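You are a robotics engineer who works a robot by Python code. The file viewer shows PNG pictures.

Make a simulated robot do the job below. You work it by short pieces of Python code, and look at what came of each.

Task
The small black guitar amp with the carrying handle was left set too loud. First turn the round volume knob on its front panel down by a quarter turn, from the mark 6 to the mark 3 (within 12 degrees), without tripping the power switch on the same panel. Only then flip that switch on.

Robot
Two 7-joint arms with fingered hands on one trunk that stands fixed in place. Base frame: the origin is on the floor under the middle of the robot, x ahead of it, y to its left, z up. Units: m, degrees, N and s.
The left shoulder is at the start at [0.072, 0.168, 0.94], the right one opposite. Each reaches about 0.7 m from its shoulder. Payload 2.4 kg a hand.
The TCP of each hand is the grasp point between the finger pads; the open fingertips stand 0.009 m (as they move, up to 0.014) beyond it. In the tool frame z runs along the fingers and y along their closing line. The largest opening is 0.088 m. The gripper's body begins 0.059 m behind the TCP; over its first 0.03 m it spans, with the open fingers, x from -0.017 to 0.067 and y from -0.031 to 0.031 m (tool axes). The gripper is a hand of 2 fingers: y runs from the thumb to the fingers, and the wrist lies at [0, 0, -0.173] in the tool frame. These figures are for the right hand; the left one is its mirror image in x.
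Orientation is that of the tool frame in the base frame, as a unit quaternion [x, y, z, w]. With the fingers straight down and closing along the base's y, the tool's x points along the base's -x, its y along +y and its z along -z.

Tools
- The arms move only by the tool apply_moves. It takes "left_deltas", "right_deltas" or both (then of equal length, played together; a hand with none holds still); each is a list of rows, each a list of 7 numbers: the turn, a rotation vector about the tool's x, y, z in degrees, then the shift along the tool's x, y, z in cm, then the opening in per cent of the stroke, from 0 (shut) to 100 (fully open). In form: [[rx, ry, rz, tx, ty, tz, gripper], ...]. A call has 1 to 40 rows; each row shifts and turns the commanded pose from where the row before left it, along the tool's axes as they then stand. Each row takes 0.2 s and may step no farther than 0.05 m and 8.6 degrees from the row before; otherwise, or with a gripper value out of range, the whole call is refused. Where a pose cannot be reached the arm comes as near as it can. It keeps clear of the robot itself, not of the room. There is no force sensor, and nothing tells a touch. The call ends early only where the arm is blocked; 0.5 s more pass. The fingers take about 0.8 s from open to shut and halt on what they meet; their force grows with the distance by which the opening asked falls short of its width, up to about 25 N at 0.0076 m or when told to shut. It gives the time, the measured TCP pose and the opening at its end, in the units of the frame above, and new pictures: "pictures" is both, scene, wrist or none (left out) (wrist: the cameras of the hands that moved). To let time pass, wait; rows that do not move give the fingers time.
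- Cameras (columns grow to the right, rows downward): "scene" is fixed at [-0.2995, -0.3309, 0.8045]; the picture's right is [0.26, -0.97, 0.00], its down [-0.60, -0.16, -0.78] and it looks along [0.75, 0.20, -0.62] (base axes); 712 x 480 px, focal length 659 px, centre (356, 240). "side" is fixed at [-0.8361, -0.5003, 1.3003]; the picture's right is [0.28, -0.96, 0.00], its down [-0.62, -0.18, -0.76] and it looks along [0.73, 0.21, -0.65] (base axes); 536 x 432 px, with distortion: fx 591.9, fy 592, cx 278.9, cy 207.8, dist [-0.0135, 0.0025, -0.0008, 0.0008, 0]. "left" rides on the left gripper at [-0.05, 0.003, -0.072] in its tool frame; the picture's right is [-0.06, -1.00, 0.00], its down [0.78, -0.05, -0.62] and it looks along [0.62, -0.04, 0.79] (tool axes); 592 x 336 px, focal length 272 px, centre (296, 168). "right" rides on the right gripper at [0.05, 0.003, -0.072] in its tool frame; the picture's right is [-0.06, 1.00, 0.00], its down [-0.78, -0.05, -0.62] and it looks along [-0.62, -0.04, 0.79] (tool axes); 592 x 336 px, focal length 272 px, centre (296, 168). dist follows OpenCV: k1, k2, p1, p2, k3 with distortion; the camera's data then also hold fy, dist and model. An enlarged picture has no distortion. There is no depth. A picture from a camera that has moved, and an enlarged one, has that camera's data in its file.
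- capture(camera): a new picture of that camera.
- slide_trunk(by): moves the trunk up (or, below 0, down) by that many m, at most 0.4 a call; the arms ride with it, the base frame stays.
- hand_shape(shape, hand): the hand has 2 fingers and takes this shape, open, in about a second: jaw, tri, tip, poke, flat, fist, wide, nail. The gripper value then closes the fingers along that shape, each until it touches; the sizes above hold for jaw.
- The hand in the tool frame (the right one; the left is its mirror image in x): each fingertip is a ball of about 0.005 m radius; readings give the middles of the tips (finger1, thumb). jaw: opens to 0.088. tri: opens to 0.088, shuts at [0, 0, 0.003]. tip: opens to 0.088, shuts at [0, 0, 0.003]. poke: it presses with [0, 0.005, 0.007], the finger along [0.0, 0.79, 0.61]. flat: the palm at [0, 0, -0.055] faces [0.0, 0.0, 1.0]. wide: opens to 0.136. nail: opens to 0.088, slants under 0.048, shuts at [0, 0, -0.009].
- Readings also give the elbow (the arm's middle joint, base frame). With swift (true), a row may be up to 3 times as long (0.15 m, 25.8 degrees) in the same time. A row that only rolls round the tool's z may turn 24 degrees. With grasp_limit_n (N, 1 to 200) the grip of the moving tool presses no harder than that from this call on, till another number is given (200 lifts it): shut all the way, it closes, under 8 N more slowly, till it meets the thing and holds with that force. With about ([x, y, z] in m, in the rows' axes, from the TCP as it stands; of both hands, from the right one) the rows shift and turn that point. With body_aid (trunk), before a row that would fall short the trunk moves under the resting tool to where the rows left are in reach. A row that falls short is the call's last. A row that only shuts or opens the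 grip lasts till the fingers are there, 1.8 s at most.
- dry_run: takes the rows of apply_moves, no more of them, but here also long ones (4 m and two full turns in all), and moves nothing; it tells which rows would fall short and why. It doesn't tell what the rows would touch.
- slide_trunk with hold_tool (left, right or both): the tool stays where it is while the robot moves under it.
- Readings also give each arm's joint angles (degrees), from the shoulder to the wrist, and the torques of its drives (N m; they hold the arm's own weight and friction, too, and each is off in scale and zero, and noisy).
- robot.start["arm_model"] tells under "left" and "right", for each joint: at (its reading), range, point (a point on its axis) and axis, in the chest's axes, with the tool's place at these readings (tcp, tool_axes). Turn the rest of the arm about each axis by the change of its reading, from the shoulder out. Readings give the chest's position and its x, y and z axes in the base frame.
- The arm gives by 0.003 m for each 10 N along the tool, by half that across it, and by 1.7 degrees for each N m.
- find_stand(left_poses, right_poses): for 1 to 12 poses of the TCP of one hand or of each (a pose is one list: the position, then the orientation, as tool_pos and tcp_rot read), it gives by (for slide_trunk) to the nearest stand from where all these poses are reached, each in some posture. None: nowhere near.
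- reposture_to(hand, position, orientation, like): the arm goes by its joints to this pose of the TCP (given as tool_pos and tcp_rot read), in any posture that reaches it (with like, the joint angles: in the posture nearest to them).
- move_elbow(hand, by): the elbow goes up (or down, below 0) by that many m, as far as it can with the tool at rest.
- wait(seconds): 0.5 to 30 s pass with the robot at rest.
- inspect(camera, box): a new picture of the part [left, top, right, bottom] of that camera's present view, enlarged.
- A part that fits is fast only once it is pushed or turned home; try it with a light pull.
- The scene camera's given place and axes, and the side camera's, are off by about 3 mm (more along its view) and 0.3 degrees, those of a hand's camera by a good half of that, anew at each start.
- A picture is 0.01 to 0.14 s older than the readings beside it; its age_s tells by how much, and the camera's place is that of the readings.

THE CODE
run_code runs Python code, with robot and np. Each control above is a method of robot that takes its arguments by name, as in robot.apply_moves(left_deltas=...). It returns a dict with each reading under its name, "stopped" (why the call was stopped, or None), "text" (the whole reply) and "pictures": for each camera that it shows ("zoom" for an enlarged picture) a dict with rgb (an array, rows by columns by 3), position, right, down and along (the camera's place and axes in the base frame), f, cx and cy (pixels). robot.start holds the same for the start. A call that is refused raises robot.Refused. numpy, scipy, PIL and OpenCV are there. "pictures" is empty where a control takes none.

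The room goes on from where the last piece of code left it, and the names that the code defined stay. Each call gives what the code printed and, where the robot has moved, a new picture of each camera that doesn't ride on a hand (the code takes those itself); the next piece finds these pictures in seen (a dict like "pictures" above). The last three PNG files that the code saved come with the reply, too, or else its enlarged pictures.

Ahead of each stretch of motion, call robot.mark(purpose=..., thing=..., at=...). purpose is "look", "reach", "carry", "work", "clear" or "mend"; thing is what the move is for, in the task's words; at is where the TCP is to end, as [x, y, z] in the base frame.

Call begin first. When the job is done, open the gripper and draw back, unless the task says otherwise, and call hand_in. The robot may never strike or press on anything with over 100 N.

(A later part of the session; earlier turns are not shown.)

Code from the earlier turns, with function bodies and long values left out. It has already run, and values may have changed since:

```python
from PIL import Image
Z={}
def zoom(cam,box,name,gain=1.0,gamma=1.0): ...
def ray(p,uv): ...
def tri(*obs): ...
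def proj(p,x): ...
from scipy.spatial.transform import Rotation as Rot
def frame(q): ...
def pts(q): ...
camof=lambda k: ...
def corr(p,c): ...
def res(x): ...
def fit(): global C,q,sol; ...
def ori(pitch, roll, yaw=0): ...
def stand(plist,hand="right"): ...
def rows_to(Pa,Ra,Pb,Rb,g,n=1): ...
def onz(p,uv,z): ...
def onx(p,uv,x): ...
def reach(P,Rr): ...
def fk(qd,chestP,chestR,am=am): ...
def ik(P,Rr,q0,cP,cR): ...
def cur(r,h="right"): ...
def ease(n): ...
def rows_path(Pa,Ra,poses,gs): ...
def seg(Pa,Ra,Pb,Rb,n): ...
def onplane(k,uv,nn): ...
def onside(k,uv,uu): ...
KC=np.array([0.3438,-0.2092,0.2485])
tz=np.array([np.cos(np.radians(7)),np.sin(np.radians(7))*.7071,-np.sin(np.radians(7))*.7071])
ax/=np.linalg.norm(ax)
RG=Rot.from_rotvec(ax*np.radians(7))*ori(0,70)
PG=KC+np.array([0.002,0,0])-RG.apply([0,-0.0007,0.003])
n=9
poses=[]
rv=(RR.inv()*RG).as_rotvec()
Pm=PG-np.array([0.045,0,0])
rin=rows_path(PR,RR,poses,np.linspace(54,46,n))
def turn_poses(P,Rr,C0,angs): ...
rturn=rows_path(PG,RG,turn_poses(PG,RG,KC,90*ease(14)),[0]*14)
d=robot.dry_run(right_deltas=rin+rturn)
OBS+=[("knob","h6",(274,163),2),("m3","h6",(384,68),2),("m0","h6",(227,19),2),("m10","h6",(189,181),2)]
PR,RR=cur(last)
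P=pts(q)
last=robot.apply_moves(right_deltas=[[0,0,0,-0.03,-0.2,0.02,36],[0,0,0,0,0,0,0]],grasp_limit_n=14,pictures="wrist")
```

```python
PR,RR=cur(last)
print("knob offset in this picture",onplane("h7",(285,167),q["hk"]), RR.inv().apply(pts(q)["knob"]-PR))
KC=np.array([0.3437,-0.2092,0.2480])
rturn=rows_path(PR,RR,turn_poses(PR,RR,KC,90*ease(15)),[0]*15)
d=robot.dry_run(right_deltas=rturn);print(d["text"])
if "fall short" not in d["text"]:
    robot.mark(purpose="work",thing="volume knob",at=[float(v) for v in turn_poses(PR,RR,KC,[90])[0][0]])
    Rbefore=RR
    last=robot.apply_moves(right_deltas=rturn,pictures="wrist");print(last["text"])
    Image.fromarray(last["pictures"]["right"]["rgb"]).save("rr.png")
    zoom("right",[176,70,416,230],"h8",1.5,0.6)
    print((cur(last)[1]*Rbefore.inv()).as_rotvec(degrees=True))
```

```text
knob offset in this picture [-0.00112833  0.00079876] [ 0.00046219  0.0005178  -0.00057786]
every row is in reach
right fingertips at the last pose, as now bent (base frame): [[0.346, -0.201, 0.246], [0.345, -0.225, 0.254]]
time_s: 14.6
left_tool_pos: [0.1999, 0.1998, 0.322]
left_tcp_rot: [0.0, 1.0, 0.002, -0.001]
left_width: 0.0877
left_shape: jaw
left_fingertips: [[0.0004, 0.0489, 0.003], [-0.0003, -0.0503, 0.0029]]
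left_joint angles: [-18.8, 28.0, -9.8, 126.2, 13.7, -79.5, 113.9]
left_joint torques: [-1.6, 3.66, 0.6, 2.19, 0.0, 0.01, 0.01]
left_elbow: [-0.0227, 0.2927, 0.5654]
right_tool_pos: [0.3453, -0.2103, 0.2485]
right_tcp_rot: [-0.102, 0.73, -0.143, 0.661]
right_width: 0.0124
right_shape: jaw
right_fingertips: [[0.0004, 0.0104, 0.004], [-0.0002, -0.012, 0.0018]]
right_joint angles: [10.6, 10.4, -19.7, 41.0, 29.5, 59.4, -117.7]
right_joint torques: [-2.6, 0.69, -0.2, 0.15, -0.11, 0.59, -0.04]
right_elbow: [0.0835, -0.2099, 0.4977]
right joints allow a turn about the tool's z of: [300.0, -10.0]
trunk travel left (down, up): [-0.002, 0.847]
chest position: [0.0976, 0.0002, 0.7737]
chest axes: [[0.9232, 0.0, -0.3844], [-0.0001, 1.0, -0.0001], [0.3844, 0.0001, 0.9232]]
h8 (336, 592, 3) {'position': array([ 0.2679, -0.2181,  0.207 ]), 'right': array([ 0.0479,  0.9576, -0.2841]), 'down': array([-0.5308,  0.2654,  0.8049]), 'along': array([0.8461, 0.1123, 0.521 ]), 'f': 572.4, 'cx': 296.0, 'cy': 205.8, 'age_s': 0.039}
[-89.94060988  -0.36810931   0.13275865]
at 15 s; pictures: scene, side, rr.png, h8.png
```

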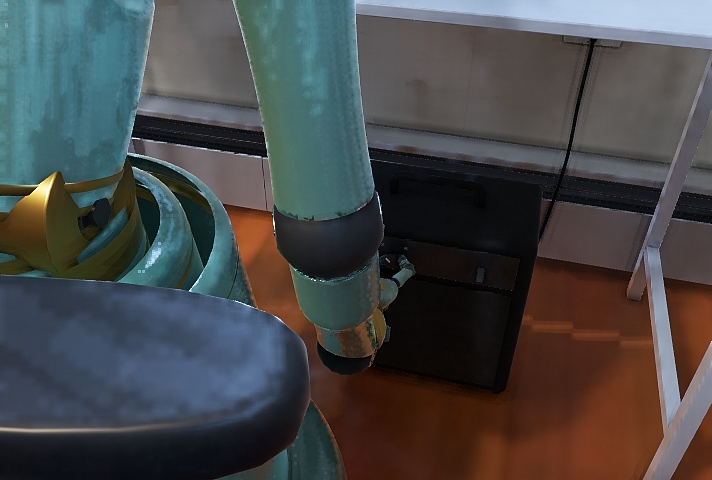

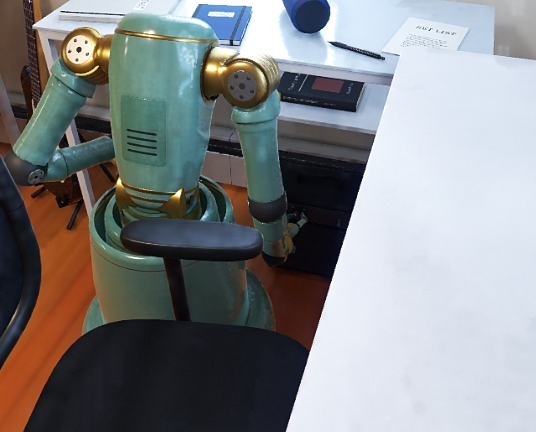

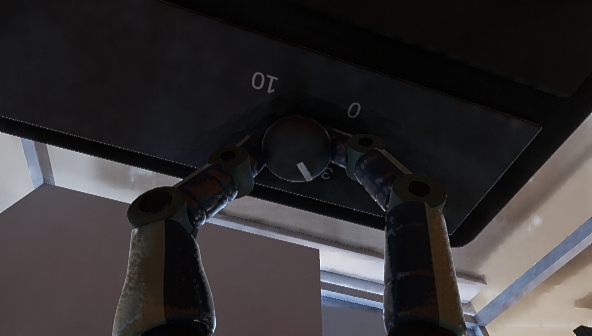

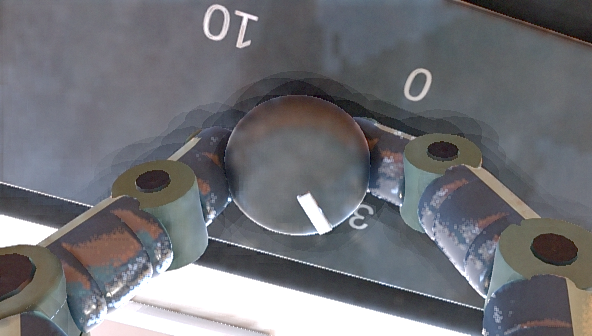

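```python
import cv2
def pointer_angle(k,box):
    im=Z[k]["rgb"].astype(float).mean(2);x0_,y0_,x1_,y1_=box
    sub=im[y0_:y1_,x0_:x1_];m=(sub>(sub.max()+np.median(sub))/2*0.85).astype(np.uint8)
    nl,lab,st,_=cv2.connectedComponentsWithStats(m);j=1+np.argmax(st[1:,4]);ys,xs=np.nonzero(lab==j)
    X=np.array([onplane(k,(x+x0_+.5,y+y0_+.5),q["hk"]+.004) for x,y in zip(xs,ys)])
    c=X.mean(0);w,V=np.linalg.eigh(np.cov(X.T));d=V[:,1]*np.sign(V[:,1]@c)
    return round(np.degrees(np.arctan2(d[0],d[1])),1),c.round(4),len(xs)
print(pointer_angle("h3",(225,160,275,232)),pointer_angle("h7",(275,185,320,237)),pointer_angle("h8",(290,185,335,237)))
for nm,uv in (("0",(418,84)),("10",(229,26))): print(nm,onplane("h8",uv,0))
PR,RR=cur(last)
# switch geometry
O,u,v,n=frame(q)
print("switch y",(O+q["usw"]*u))
for pitch in (6,8,10,12,15):
    Rs=ori(pitch,0,-6)
    print(pitch,robot.dry_run(right_deltas=rows_path(PR,RR,[(PR-[0.03,0,0],RR),([0.315,-0.324,0.226],Rs),([0.341,-0.324,0.226],Rs),([0.341,-0.324,0.26],Rs)],[40,0,0,0]))["text"][:200])
```

```text
(np.float64(44.5), array([0.0046, 0.004 ]), 786) (np.float64(44.5), array([0.004 , 0.0051]), 530) (np.float64(-40.1), array([-0.0045,  0.0029]), 603)
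0 [-0.01615932 -0.01587519]
10 [ 0.0158529  -0.01571442]
switch y [ 0.35775272 -0.3244521   0.24847524]
6 right hand would fall short: row 2, 3 (row 2: the arm is stretched; short by 0.04 m and 7.0 degrees; another posture of the arm reaches the last pose; with body_aid the robot looks for a place from wh
8 right hand would fall short: row 2, 3 (row 2: the arm is stretched; short by 0.028 m and 5.0 degrees; another posture of the arm reaches the last pose; with body_aid the robot looks for a place from w
10 right hand would fall short: row 2, 3 (row 2: the arm is stretched; short by 0.012 m and 2.0 degrees; another posture of the arm reaches the last pose; with body_aid the robot looks for a place from w
12 every row is in reach
right fingertips at the last pose, as now bent (base frame): [[0.343, -0.314, 0.26], [0.339, -0.336, 0.261]]
15 every row is in reach
right fingertips at the last pose, as now bent (base frame): [[0.343, -0.314, 0.26], [0.339, -0.336, 0.26]]
at 15 s; pictures: scene, side
```

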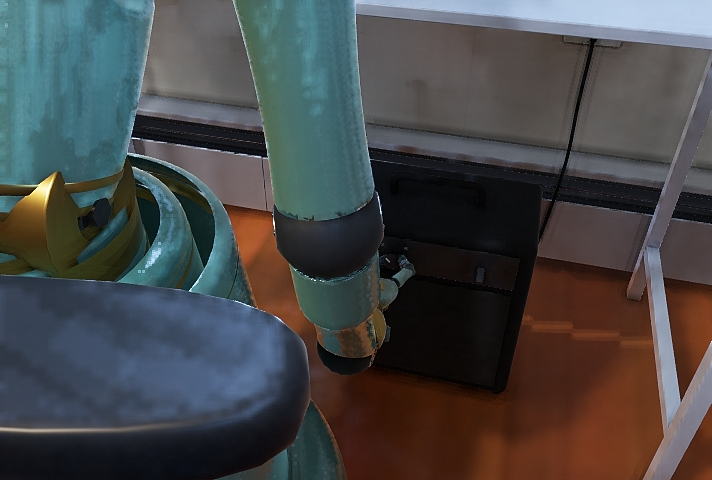

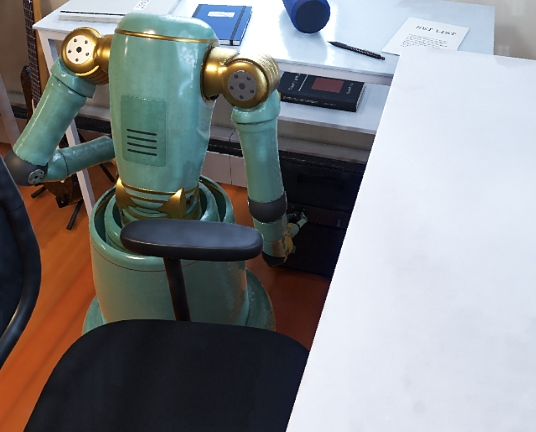

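```python
PR,RR=cur(last)
tp=turn_poses(PR,RR,KC,[3.5,6])
rows=rows_path(PR,RR,tp,[0,0])
P1,R1=tp[-1]
rel=[[0,0,0,0,0,0,0],[0,0,0,0,0,0,46]]
back=rows_path(P1,R1,[(P1+np.array([-0.008,0,0]),R1),(P1+np.array([-0.020,0,0]),R1),(P1+np.array([-0.030,-0.003,-0.001]),R1)],[46]*3)
d=robot.dry_run(right_deltas=rows+rel+back);print(d["text"])
if "fall short" not in d["text"]:
    robot.mark(purpose="work",thing="volume knob",at=[float(v) for v in P1])
    last=robot.apply_moves(right_deltas=rows,pictures="none")
    zoom("right",[176,70,416,230],"h9",1.5,0.6)
    a=pointer_angle("h9",(285,185,340,237));print(a,last["stopped"])
    if abs(a[0]+45.5)<4 and not last["stopped"]:
        robot.mark(purpose="clear",thing="volume knob",at=[float(v) for v in P1+np.array([-0.030,-0.003,-0.001])])
        last=robot.apply_moves(right_deltas=rel[1:]+back,pictures="wrist");print(last["text"])
        Image.fromarray(last["pictures"]["right"]["rgb"]).save("rr.png")
        zoom("right",[196,30,436,190],"h10",1.5,0.6)
```

```text
every row is in reach
right fingertips at the last pose, as now bent (base frame): [[0.317, -0.204, 0.244], [0.315, -0.224, 0.254]]
h9 (336, 592, 3) {'position': array([ 0.2699, -0.2233,  0.2089]), 'right': array([ 0.0456,  0.9219, -0.3847]), 'down': array([-0.5305,  0.3486,  0.7727]), 'along': array([0.8464, 0.1689, 0.505 ]), 'f': 572.4, 'cx': 296.0, 'cy': 205.8, 'age_s': 0.038}
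(np.float64(-41.6), array([-0.0037,  0.0018]), 617) None
time_s: 17.6
left_tool_pos: [0.1998, 0.1998, 0.322]
left_tcp_rot: [0.0, 1.0, 0.002, -0.001]
left_width: 0.0877
left_shape: jaw
left_fingertips: [[0.0004, 0.0489, 0.003], [-0.0003, -0.0503, 0.0029]]
left_joint angles: [-18.7, 28.0, -9.8, 126.0, 13.7, -79.5, 113.8]
left_joint torques: [-1.46, 3.39, 0.59, 2.23, 0.02, -0.01, -0.01]
left_elbow: [-0.0227, 0.2927, 0.5654]
right_tool_pos: [0.3123, -0.2125, 0.2493]
right_tcp_rot: [-0.136, 0.722, -0.183, 0.653]
right_width: 0.0412
right_shape: jaw
right_fingertips: [[-0.0002, 0.0258, 0.0033], [0.0008, -0.026, 0.0026]]
right_joint angles: [6.7, 13.4, -26.5, 43.5, 37.7, 63.8, -126.8]
right_joint torques: [-0.45, 1.68, 0.37, 0.64, -0.05, 0.2, 0.03]
right_elbow: [0.0658, -0.2177, 0.5019]
right joints allow a turn about the tool's z of: [300.0, -10.0]
trunk travel left (down, up): [-0.002, 0.847]
chest position: [0.0984, 0.0005, 0.7732]
chest axes: [[0.9236, 0.0, -0.3833], [0.0, 1.0, -0.0002], [0.3833, 0.0002, 0.9236]]
h10 (336, 592, 3) {'position': array([ 0.2355, -0.2267,  0.2104]), 'right': array([ 0.0432,  0.9211, -0.387 ]), 'down': array([-0.5314,  0.3492,  0.7718]), 'along': array([0.846 , 0.1722, 0.5046]), 'f': 572.4, 'cx': 254.0, 'cy': 289.8, 'age_s': 0.017}
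at 18 s; pictures: scene, side, h9.png, rr.png, h10.png
```

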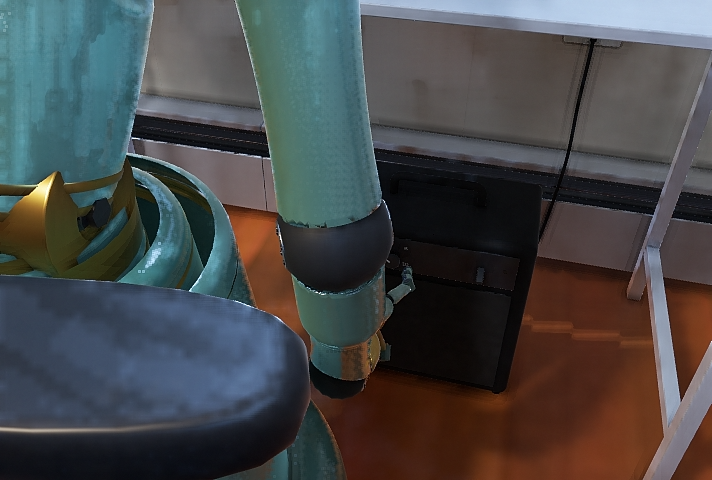

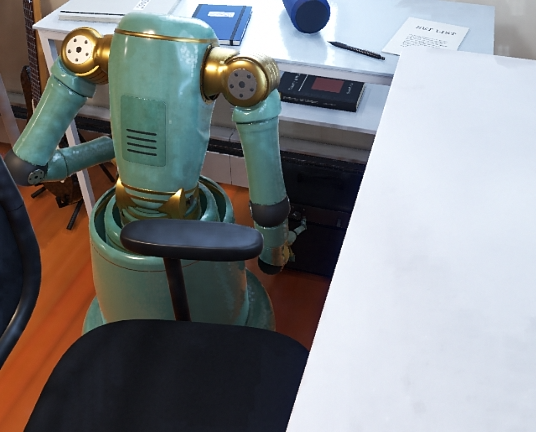

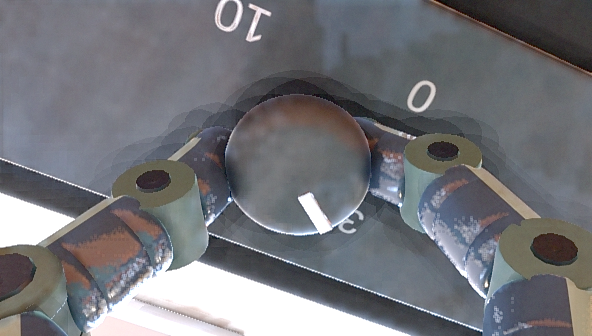

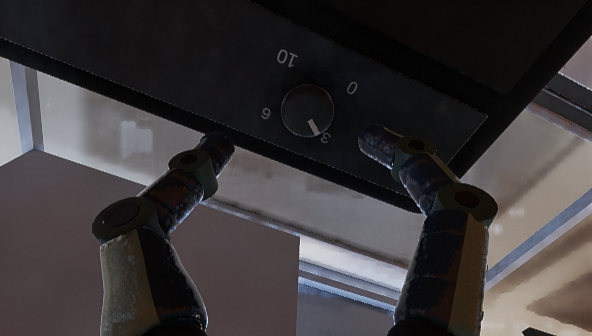

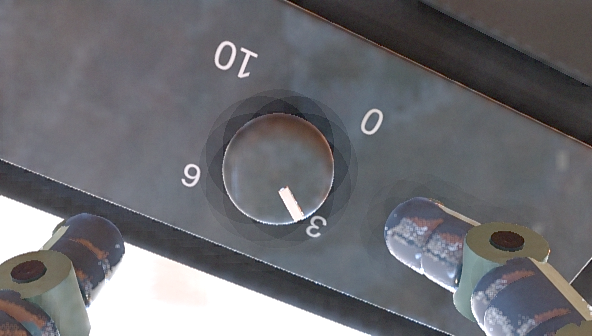

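```python
print(pointer_angle("h10",(270,178,308,222)))
for nm,uv in (("0",(372,121)),("10",(236,59)),("6",(190,175)),("3",(316,227))): print(nm,onplane("h10",uv,0))
print("knob",onplane("h10",(278,169),q["hk"]))
zoom("right",[270,85,345,150],"h11",1.4,0.6)
print((cur(last)[1]*Rbefore.inv()).as_rotvec(degrees=True))
```

```text
(np.float64(-52.8), array([-0.0036,  0.0018]), 318)
0 [-0.0146018  -0.01579325]
10 [ 0.01679475 -0.01581478]
6 [0.01711663 0.01143659]
3 [-0.01476252  0.01149218]
knob [ 0.00137671 -0.00262609]
h11 (336, 592, 3) {'position': array([ 0.2355, -0.2267,  0.2104]), 'right': array([ 0.0432,  0.9211, -0.387 ]), 'down': array([-0.5314,  0.3492,  0.7718]), 'along': array([0.846 , 0.1722, 0.5046]), 'f': 1408.9, 'cx': 236.6, 'cy': 429.0, 'age_s': 0.017}
[-9.60886011e+01 -6.62009438e-02  9.83963246e-02]
at 18 s; pictures: h11.png
```

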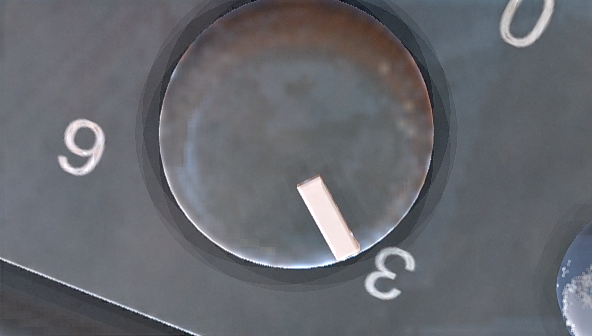

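```python
def ang(k,a,b):
    A=onplane(k,a,q["hk"]+.004);Bq=onplane(k,b,q["hk"]+.004);d=Bq-A;return round(np.degrees(np.arctan2(d[0],d[1])),1)
print(ang("h11",(298,186),(338,261)),ang("h11",(320,177),(360,249)))
def edges(k,rows_,xr):
    im=Z[k]["rgb"].astype(float).mean(2);L=[];Rr=[]
    for y in rows_:
        s=im[y,xr[0]:xr[1]];th=(s.max()+np.median(s))/2;j=np.argmax(s);a=j;b=j
        while a>0 and s[a-1]>th:a-=1
        while b<len(s)-2 and s[b+1]>th:b+=1
        L.append((xr[0]+a-(s[a]-th)/(s[a]-s[a-1])+.5,y+.5));Rr.append((xr[0]+b+(s[b]-th)/(s[b]-s[b+1])+.5,y+.5))
    out=[]
    for E in (L,Rr):
        X=np.array([onplane(k,e,q["hk"]+.004) for e in E]);c=X.mean(0);w,V=np.linalg.eigh(np.cov(X.T));d=V[:,1]*np.sign(V[1,1])
        out.append(round(np.degrees(np.arctan2(d[0],d[1])),1))
    return out
print("now",edges("h11",range(192,238),(270,385)))
print("h9",edges("h9",range(202,222),(285,340)),"h8",edges("h8",range(202,222),(285,340)),"h7",edges("h7",range(202,222),(270,330)),"h3",edges("h3",range(180,215),(222,280)))
```

```text
-50.8 -52.2
now [np.float64(-51.6), np.float64(-51.4)]
h9 [np.float64(-51.6), np.float64(-52.9)] h8 [np.float64(-45.5), np.float64(-45.0)] h7 [np.float64(44.8), np.float64(44.1)] h3 [np.float64(44.7), np.float64(43.5)]
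at 18 s; pictures: none, as the robot has not moved
```

```python
OBS+=[("m0","h10",(372,121),2),("m10","h10",(236,59),2),("m6","h10",(190,175),2),("m3","h10",(316,227),2),("knob","h10",(278,169),2)]
fit()
O,u,v,n=frame(q);SWr=O+q["usw"]*u;print("switch root",SWr)
RS=ori(15,0,-4)
tipoff=np.array([0,-0.0005,0.003])
def tcp_for(nn,vv): return SWr+nn*n+vv*v-RS.apply(tipoff)
PS=tcp_for(0.0135,-0.023)
PR,RR=cur(last)
c1=np.array([0.300,-0.27,0.243]);c2=np.array([0.295,PS[1],PS[2]])
N=11;ss=ease(N);rv=(RR.inv()*RS).as_rotvec()
poses=[((1-s)**3*PR+3*s*(1-s)**2*c1+3*s*s*(1-s)*c2+s**3*PS,RR*Rot.from_rotvec(rv*min(1,s/0.8))) for s in ss]
print(np.array([p for p,_ in poses]).round(3))
rows=rows_path(PR,RR,poses,[40,30,20,10,0,0,0,0,0,0,0])
push=rows_path(PS,RS,[(tcp_for(0.0135,vv),RS) for vv in (-0.017,-0.012,-0.007,-0.003)],[0]*4)
d=robot.dry_run(right_deltas=rows+push);print(d["text"])
if "fall short" not in d["text"]:
    robot.mark(purpose="reach",thing="power switch",at=[float(x) for x in PS])
    last=robot.apply_moves(right_deltas=rows,pictures="wrist");print(last["text"])
    Image.fromarray(last["pictures"]["right"]["rgb"]).save("rr.png")
    zoom("right",[176,90,416,250],"h12",1.6,0.55)
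    zoom("scene",[365,225,535,315],"s7",1.3,0.6)
```

```text
19.454172275289693
{'x': (np.float64(0.3583), np.float64(0.0004)), 'y': (np.float64(-0.2105), np.float64(0.0001)), 'z': (np.float64(0.2476), np.float64(0.0002)), 'yaw': (np.float64(-0.0005), np.float64(0.0026)), 'hk': (np.float64(0.0138), np.float64(0.0003)), 'uL': (np.float64(-0.0795), np.float64(0.0003)), 'uR': (np.float64(0.1598), np.float64(0.0004)), 'vT': (np.float64(0.0283), np.float64(0.0003)), 'vB': (np.float64(-0.0262), np.float64(0.0003)), 'u3': (np.float64(-0.0157), np.float64(0.0002)), 'v3': (np.float64(0.0137), np.float64(0.0002)), 'u6': (np.float64(0.0159), np.float64(0.0002)), 'v6': (np.float64(0.0136), np.float64(0.0002)), 'u10': (np.float64(0.0158), np.float64(0.0002)), 'v10': (np.float64(-0.0135), np.float64(0.0002)), 'u0': (np.float64(-0.0158), np.float64(0.0002)), 'v0': (np.float64(-0.0134), np.float64(0.0002)), 'uled': (np.float64(0.1454), np.float64(0.0004)), 'vled': (np.float64(0.0028), np.float64(0.0004)), 'usw': (np.float64(0.1153), np.float64(0.0006)), 'vtip': (np.float64(-0.0085), np.float64(0.0007)), 'ntip': (np.float64(0.0175), np.float64(0.0008)), 'vfoot_n': (np.float64(-0.0111), np.float64(0.0014)), 'ufl': (np.float64(-0.0859), np.float64(0.0016)), 'ufr': (np.float64(0.1677), np.float64(0.0015))}
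[[-0.0007  0.0003 -0.0042 -0.0003  0.0065 -0.0012]
 [-0.0001  0.0002 -0.0006  0.0001  0.0027 -0.0002]
 [-0.      0.0009 -0.0006  0.0051  0.0021  0.0003]]
switch root [ 0.35819847 -0.32581675  0.24764545]
[[ 0.31  -0.222  0.248]
 [ 0.308 -0.235  0.246]
 [ 0.306 -0.251  0.244]
 [ 0.304 -0.267  0.24 ]
 [ 0.304 -0.283  0.237]
 [ 0.306 -0.297  0.233]
 [ 0.311 -0.309  0.23 ]
 [ 0.317 -0.317  0.228]
 [ 0.326 -0.322  0.226]
 [ 0.334 -0.325  0.226]
 [ 0.342 -0.325  0.225]]
every row is in reach
right fingertips at the last pose, as now bent (base frame): [[0.347, -0.3, 0.244], [0.343, -0.352, 0.244]]
time_s: 20.8
left_tool_pos: [0.1998, 0.1997, 0.3221]
left_tcp_rot: [0.0, 1.0, 0.002, -0.001]
left_width: 0.0877
left_shape: jaw
left_fingertips: [[0.0004, 0.0489, 0.003], [-0.0003, -0.0503, 0.0029]]
left_joint angles: [-18.7, 28.0, -9.8, 126.1, 13.7, -79.5, 113.8]
left_joint torques: [-1.63, 3.15, 0.69, 2.22, 0.03, -0.01, 0.0]
left_elbow: [-0.0227, 0.2927, 0.5654]
right_tool_pos: [0.3419, -0.3234, 0.2265]
right_tcp_rot: [0.027, 0.793, -0.02, 0.608]
right_width: 0.0
right_shape: jaw
right_fingertips: [[-0.0004, 0.0029, 0.0029], [0.0001, -0.0026, 0.0017]]
right_joint angles: [18.4, 23.3, -32.5, 25.9, 37.9, 57.1, -81.8]
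right_joint torques: [0.31, 4.04, 0.54, 0.35, 0.02, 0.2, 0.03]
right_elbow: [0.1225, -0.2605, 0.5113]
right joints allow a turn about the tool's z of: [260.0, -90.0]
trunk travel left (down, up): [-0.002, 0.847]
chest position: [0.0986, 0.0003, 0.7732]
chest axes: [[0.9235, 0.0001, -0.3836], [0.0, 1.0, 0.0002], [0.3836, -0.0002, 0.9235]]
h12 (336, 592, 3) {'position': array([ 0.2601, -0.3164,  0.1985]), 'right': array([0.0863, 0.9944, 0.0607]), 'down': array([-0.3983, -0.0214,  0.917 ]), 'along': array([ 0.9132, -0.1033,  0.3942]), 'f': 572.4, 'cx': 296.0, 'cy': 163.8, 'age_s': 0.029}
s7 (480, 712, 3) {'position': array([-0.2995, -0.3309,  0.8045]), 'right': array([ 0.2607, -0.9654,  0.    ]), 'down': array([-0.602 , -0.1626, -0.7817]), 'along': array([ 0.7547,  0.2038, -0.6236]), 'f': 2761.7, 'cx': -37.7, 'cy': 114.4, 'age_s': 0.081}
at 21 s; pictures: scene, side, rr.png, h12.png, s7.png
```

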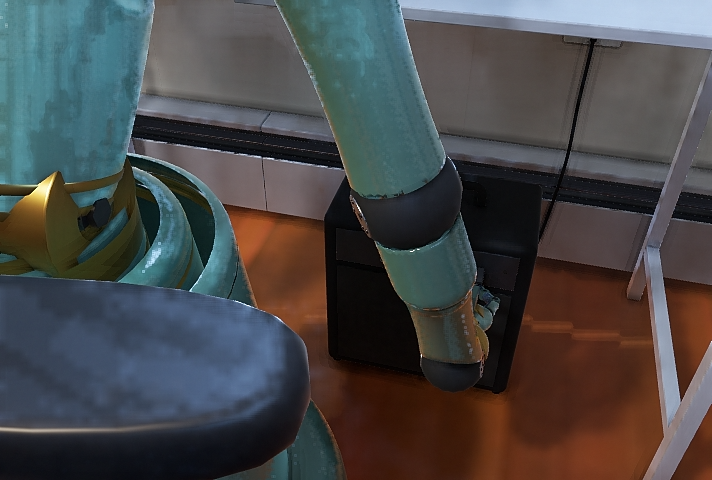

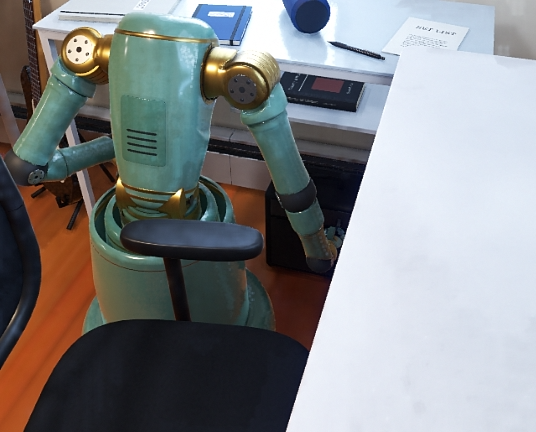

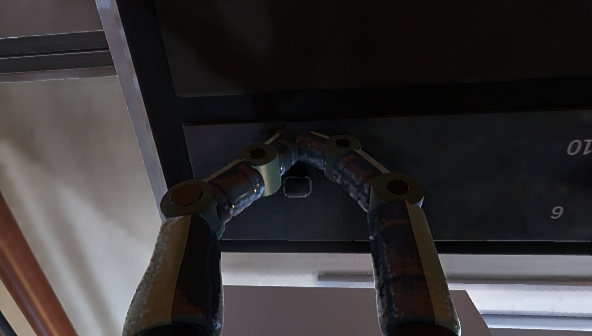

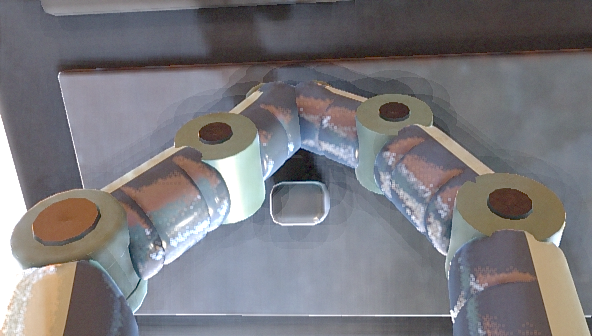

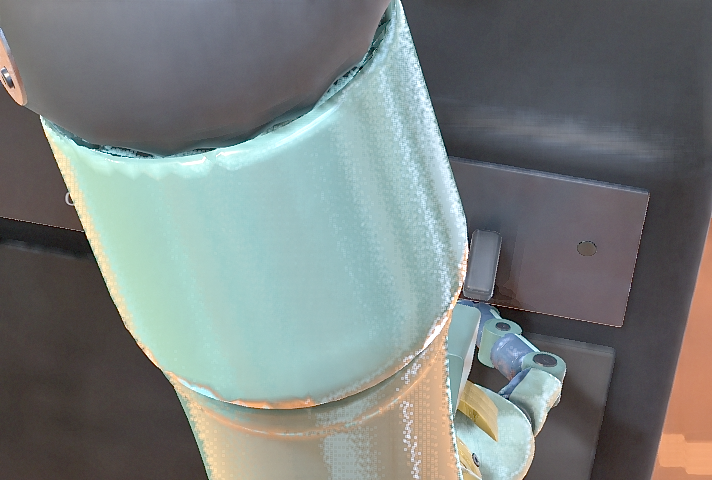

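```python
PR,RR=cur(last)
push=rows_path(PR,RR,[(PR+np.array(dv),RR) for dv in ([0.0008,-0.0003,0.006],[0.001,-0.0005,0.011],[0.001,-0.0005,0.015],[0.001,-0.0005,0.0185])],[0]*4)
robot.mark(purpose="work",thing="power switch",at=[float(x) for x in PR+[0.001,-0.0005,0.0185]])
last=robot.apply_moves(right_deltas=push,pictures="wrist");print(last["text"])
Image.fromarray(last["pictures"]["right"]["rgb"]).save("rr.png")
zoom("right",[176,90,416,250],"h13",1.6,0.55)
zoom("scene",[440,235,535,305],"s8",1.3,0.6)
```

```text
time_s: 21.8
left_tool_pos: [0.1998, 0.1997, 0.3221]
left_tcp_rot: [0.0, 1.0, 0.002, -0.001]
left_width: 0.0877
left_shape: jaw
left_fingertips: [[0.0004, 0.0489, 0.003], [-0.0003, -0.0503, 0.0029]]
left_joint angles: [-18.7, 28.0, -9.8, 126.0, 13.7, -79.5, 113.8]
left_joint torques: [-1.36, 3.13, 0.69, 2.16, 0.02, 0.0, 0.0]
left_elbow: [-0.0227, 0.2927, 0.5654]
right_tool_pos: [0.3424, -0.3251, 0.2423]
right_tcp_rot: [0.027, 0.793, -0.02, 0.608]
right_width: 0.0
right_shape: jaw
right_fingertips: [[-0.0004, 0.0029, 0.0029], [0.0005, -0.0016, 0.0024]]
right_joint angles: [10.5, 27.8, -28.1, 43.4, 41.2, 49.5, -88.3]
right_joint torques: [0.12, 4.23, 1.03, 0.44, 0.0, 0.18, 0.0]
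right_elbow: [0.0868, -0.2815, 0.5225]
right joints allow a turn about the tool's z of: [260.0, -90.0]
trunk travel left (down, up): [-0.002, 0.847]
chest position: [0.0985, 0.0002, 0.7732]
chest axes: [[0.9236, 0.0001, -0.3834], [0.0, 1.0, 0.0003], [0.3834, -0.0002, 0.9236]]
h13 (336, 592, 3) {'position': array([ 0.2604, -0.3154,  0.2137]), 'right': array([0.0861, 0.9944, 0.061 ]), 'down': array([-0.3971, -0.0219,  0.9176]), 'along': array([ 0.9138, -0.1033,  0.3929]), 'f': 572.4, 'cx': 296.0, 'cy': 163.8, 'age_s': 0.044}
s8 (480, 712, 3) {'position': array([-0.2995, -0.3309,  0.8045]), 'right': array([ 0.2607, -0.9654,  0.    ]), 'down': array([-0.602 , -0.1626, -0.7817]), 'along': array([ 0.7547,  0.2038, -0.6236]), 'f': 4521.6, 'cx': -545.7, 'cy': 34.3, 'age_s': 0.062}
at 22 s; pictures: scene, side, rr.png, h13.png, s8.png
```

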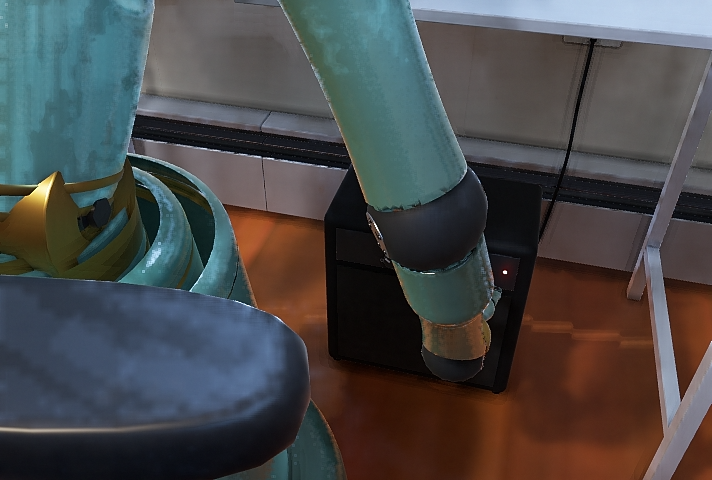

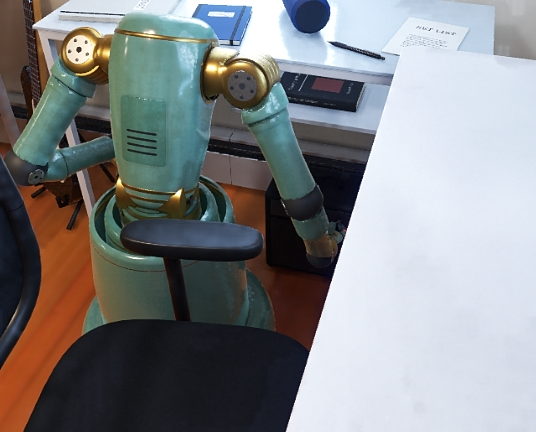

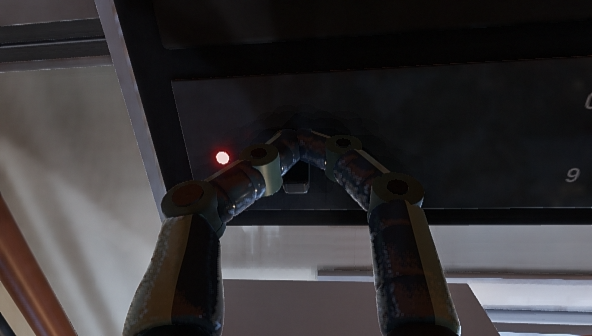

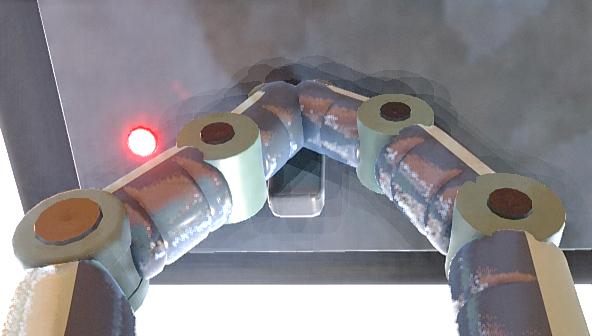

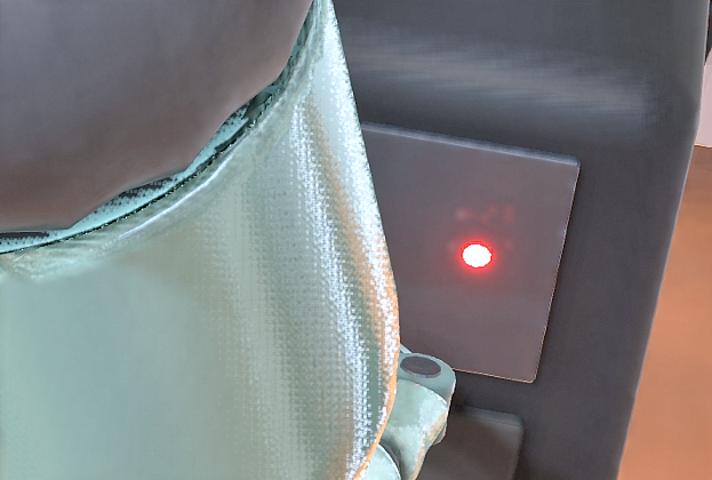

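```python
PR,RR=cur(last)
PE=np.array([0.255,-0.305,0.245])
N=7;poses=[]
for s in ease(N):
    poses.append(((1-s)**2*PR+2*s*(1-s)*(PR+[-0.04,0,-0.004])+s*s*PE,RR))
rows=rows_path(PR,RR,poses,[0,0,20,45,70,90,100])
d=robot.dry_run(right_deltas=rows);print(d["text"])
if "fall short" not in d["text"]:
    robot.mark(purpose="clear",thing="power switch",at=[float(x) for x in PE])
    last=robot.apply_moves(right_deltas=rows,pictures="wrist");print(last["text"])
    Image.fromarray(last["pictures"]["right"]["rgb"]).save("rr.png")
    p=last["pictures"]["right"];c=proj(p,pts(q)["knob"]);print(c)
    zoom("right",[int(c[0]-55),int(c[1]-40),min(592,int(c[0]+55)),int(c[1]+40)],"h14",1.5,0.6)
    c=proj(p,SWr);zoom("right",[int(c[0]-70),int(c[1]-40),int(c[0]+50),int(c[1]+40)],"h15",1.5,0.6)
```

```text
every row is in reach
right fingertips at the last pose, as now bent (base frame): [[0.259, -0.303, 0.245], [0.258, -0.308, 0.245]]
time_s: 23.7
left_tool_pos: [0.1998, 0.1997, 0.3221]
left_tcp_rot: [0.0, 1.0, 0.002, -0.001]
left_width: 0.0877
left_shape: jaw
left_fingertips: [[0.0004, 0.0489, 0.003], [-0.0003, -0.0503, 0.0029]]
left_joint angles: [-18.7, 28.0, -9.8, 125.9, 13.7, -79.5, 113.8]
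left_joint torques: [-1.38, 3.32, 0.68, 2.32, 0.02, 0.0, 0.01]
left_elbow: [-0.0247, 0.2907, 0.5666]
right_tool_pos: [0.2561, -0.3047, 0.2464]
right_tcp_rot: [0.027, 0.793, -0.021, 0.608]
right_width: 0.0826
right_shape: jaw
right_fingertips: [[-0.0003, 0.0481, 0.0045], [0.0002, -0.0488, 0.0042]]
right_joint angles: [-3.2, 28.4, -28.3, 52.2, 45.3, 56.9, -94.1]
right_joint torques: [-1.55, 3.86, 0.52, 0.25, -0.03, 0.15, 0.04]
right_elbow: [0.0301, -0.2828, 0.5353]
right joints allow a turn about the tool's z of: [270.0, -100.0]
trunk travel left (down, up): [-0.002, 0.847]
chest position: [0.0981, 0.0002, 0.7736]
chest axes: [[0.9238, 0.0001, -0.3828], [0.0, 1.0, 0.0002], [0.3828, -0.0002, 0.9238]]
[470.26918844  94.35425264]
h14 (336, 592, 3) {'position': array([ 0.1745, -0.2957,  0.2186]), 'right': array([0.0859, 0.9945, 0.0599]), 'down': array([-0.3975, -0.0208,  0.9173]), 'along': array([ 0.9136, -0.1026,  0.3935]), 'f': 1144.7, 'cx': -434.8, 'cy': 478.8, 'age_s': 0.024}
h15 (336, 592, 3) {'position': array([ 0.1745, -0.2957,  0.2186]), 'right': array([0.0859, 0.9945, 0.0599]), 'down': array([-0.3975, -0.0208,  0.9173]), 'along': array([ 0.9136, -0.1026,  0.3935]), 'f': 1144.7, 'cx': 417.8, 'cy': 457.8, 'age_s': 0.024}
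at 24 s; pictures: scene, side, rr.png, h14.png, h15.png
```

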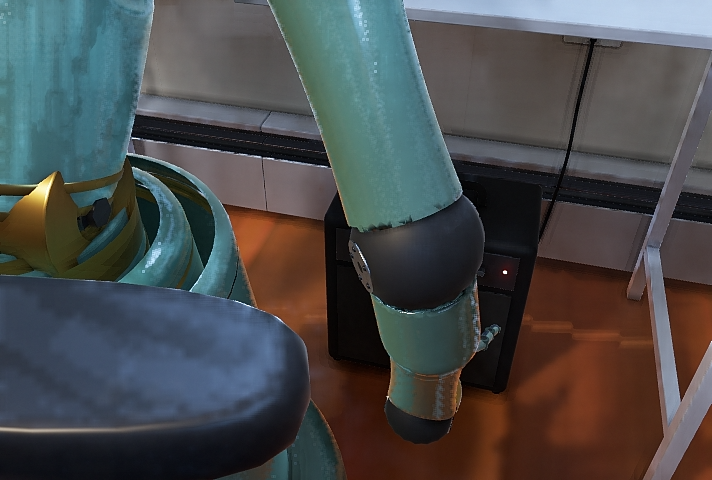

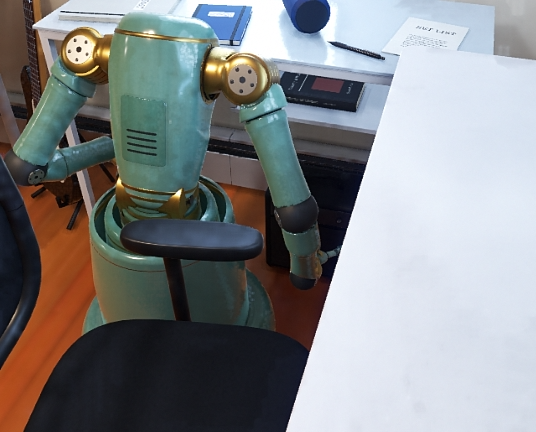

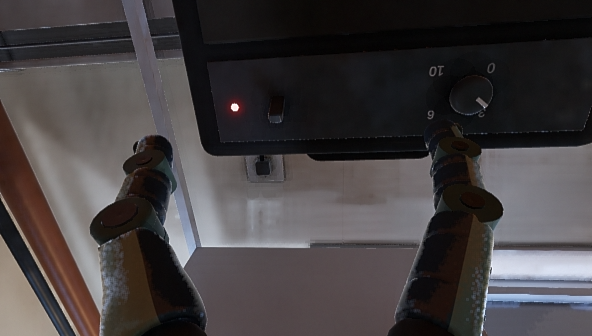

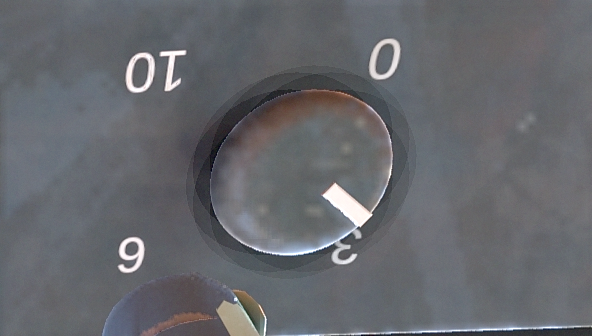

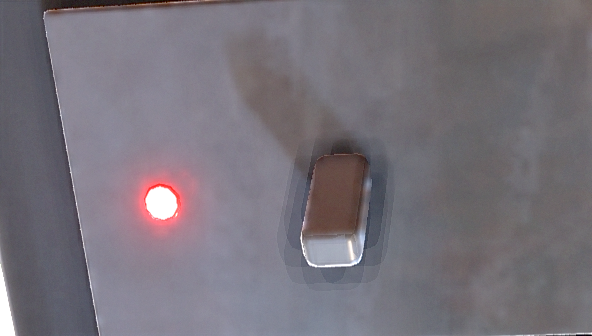

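```python
print("pointer",ang("h14",(335,183),(372,214)),ang("h14",(322,196),(358,226)))
print("lever tip n,v",onside("h15",(331,251),q["usw"]))
for nm,uv in (("0",(385,59)),("10",(156,71)),("6",(131,255))): print(nm,onplane("h14",uv,0))
```

```text
pointer -51.8 -51.7
lever tip n,v [0.0127 0.0099]
0 [-0.0171081  -0.01287022]
10 [ 0.01443365 -0.01295161]
6 [0.01449168 0.01417935]
at 24 s; pictures: none, as the robot has not moved
```

Request:
hand_in()

```text
Handed in.
```

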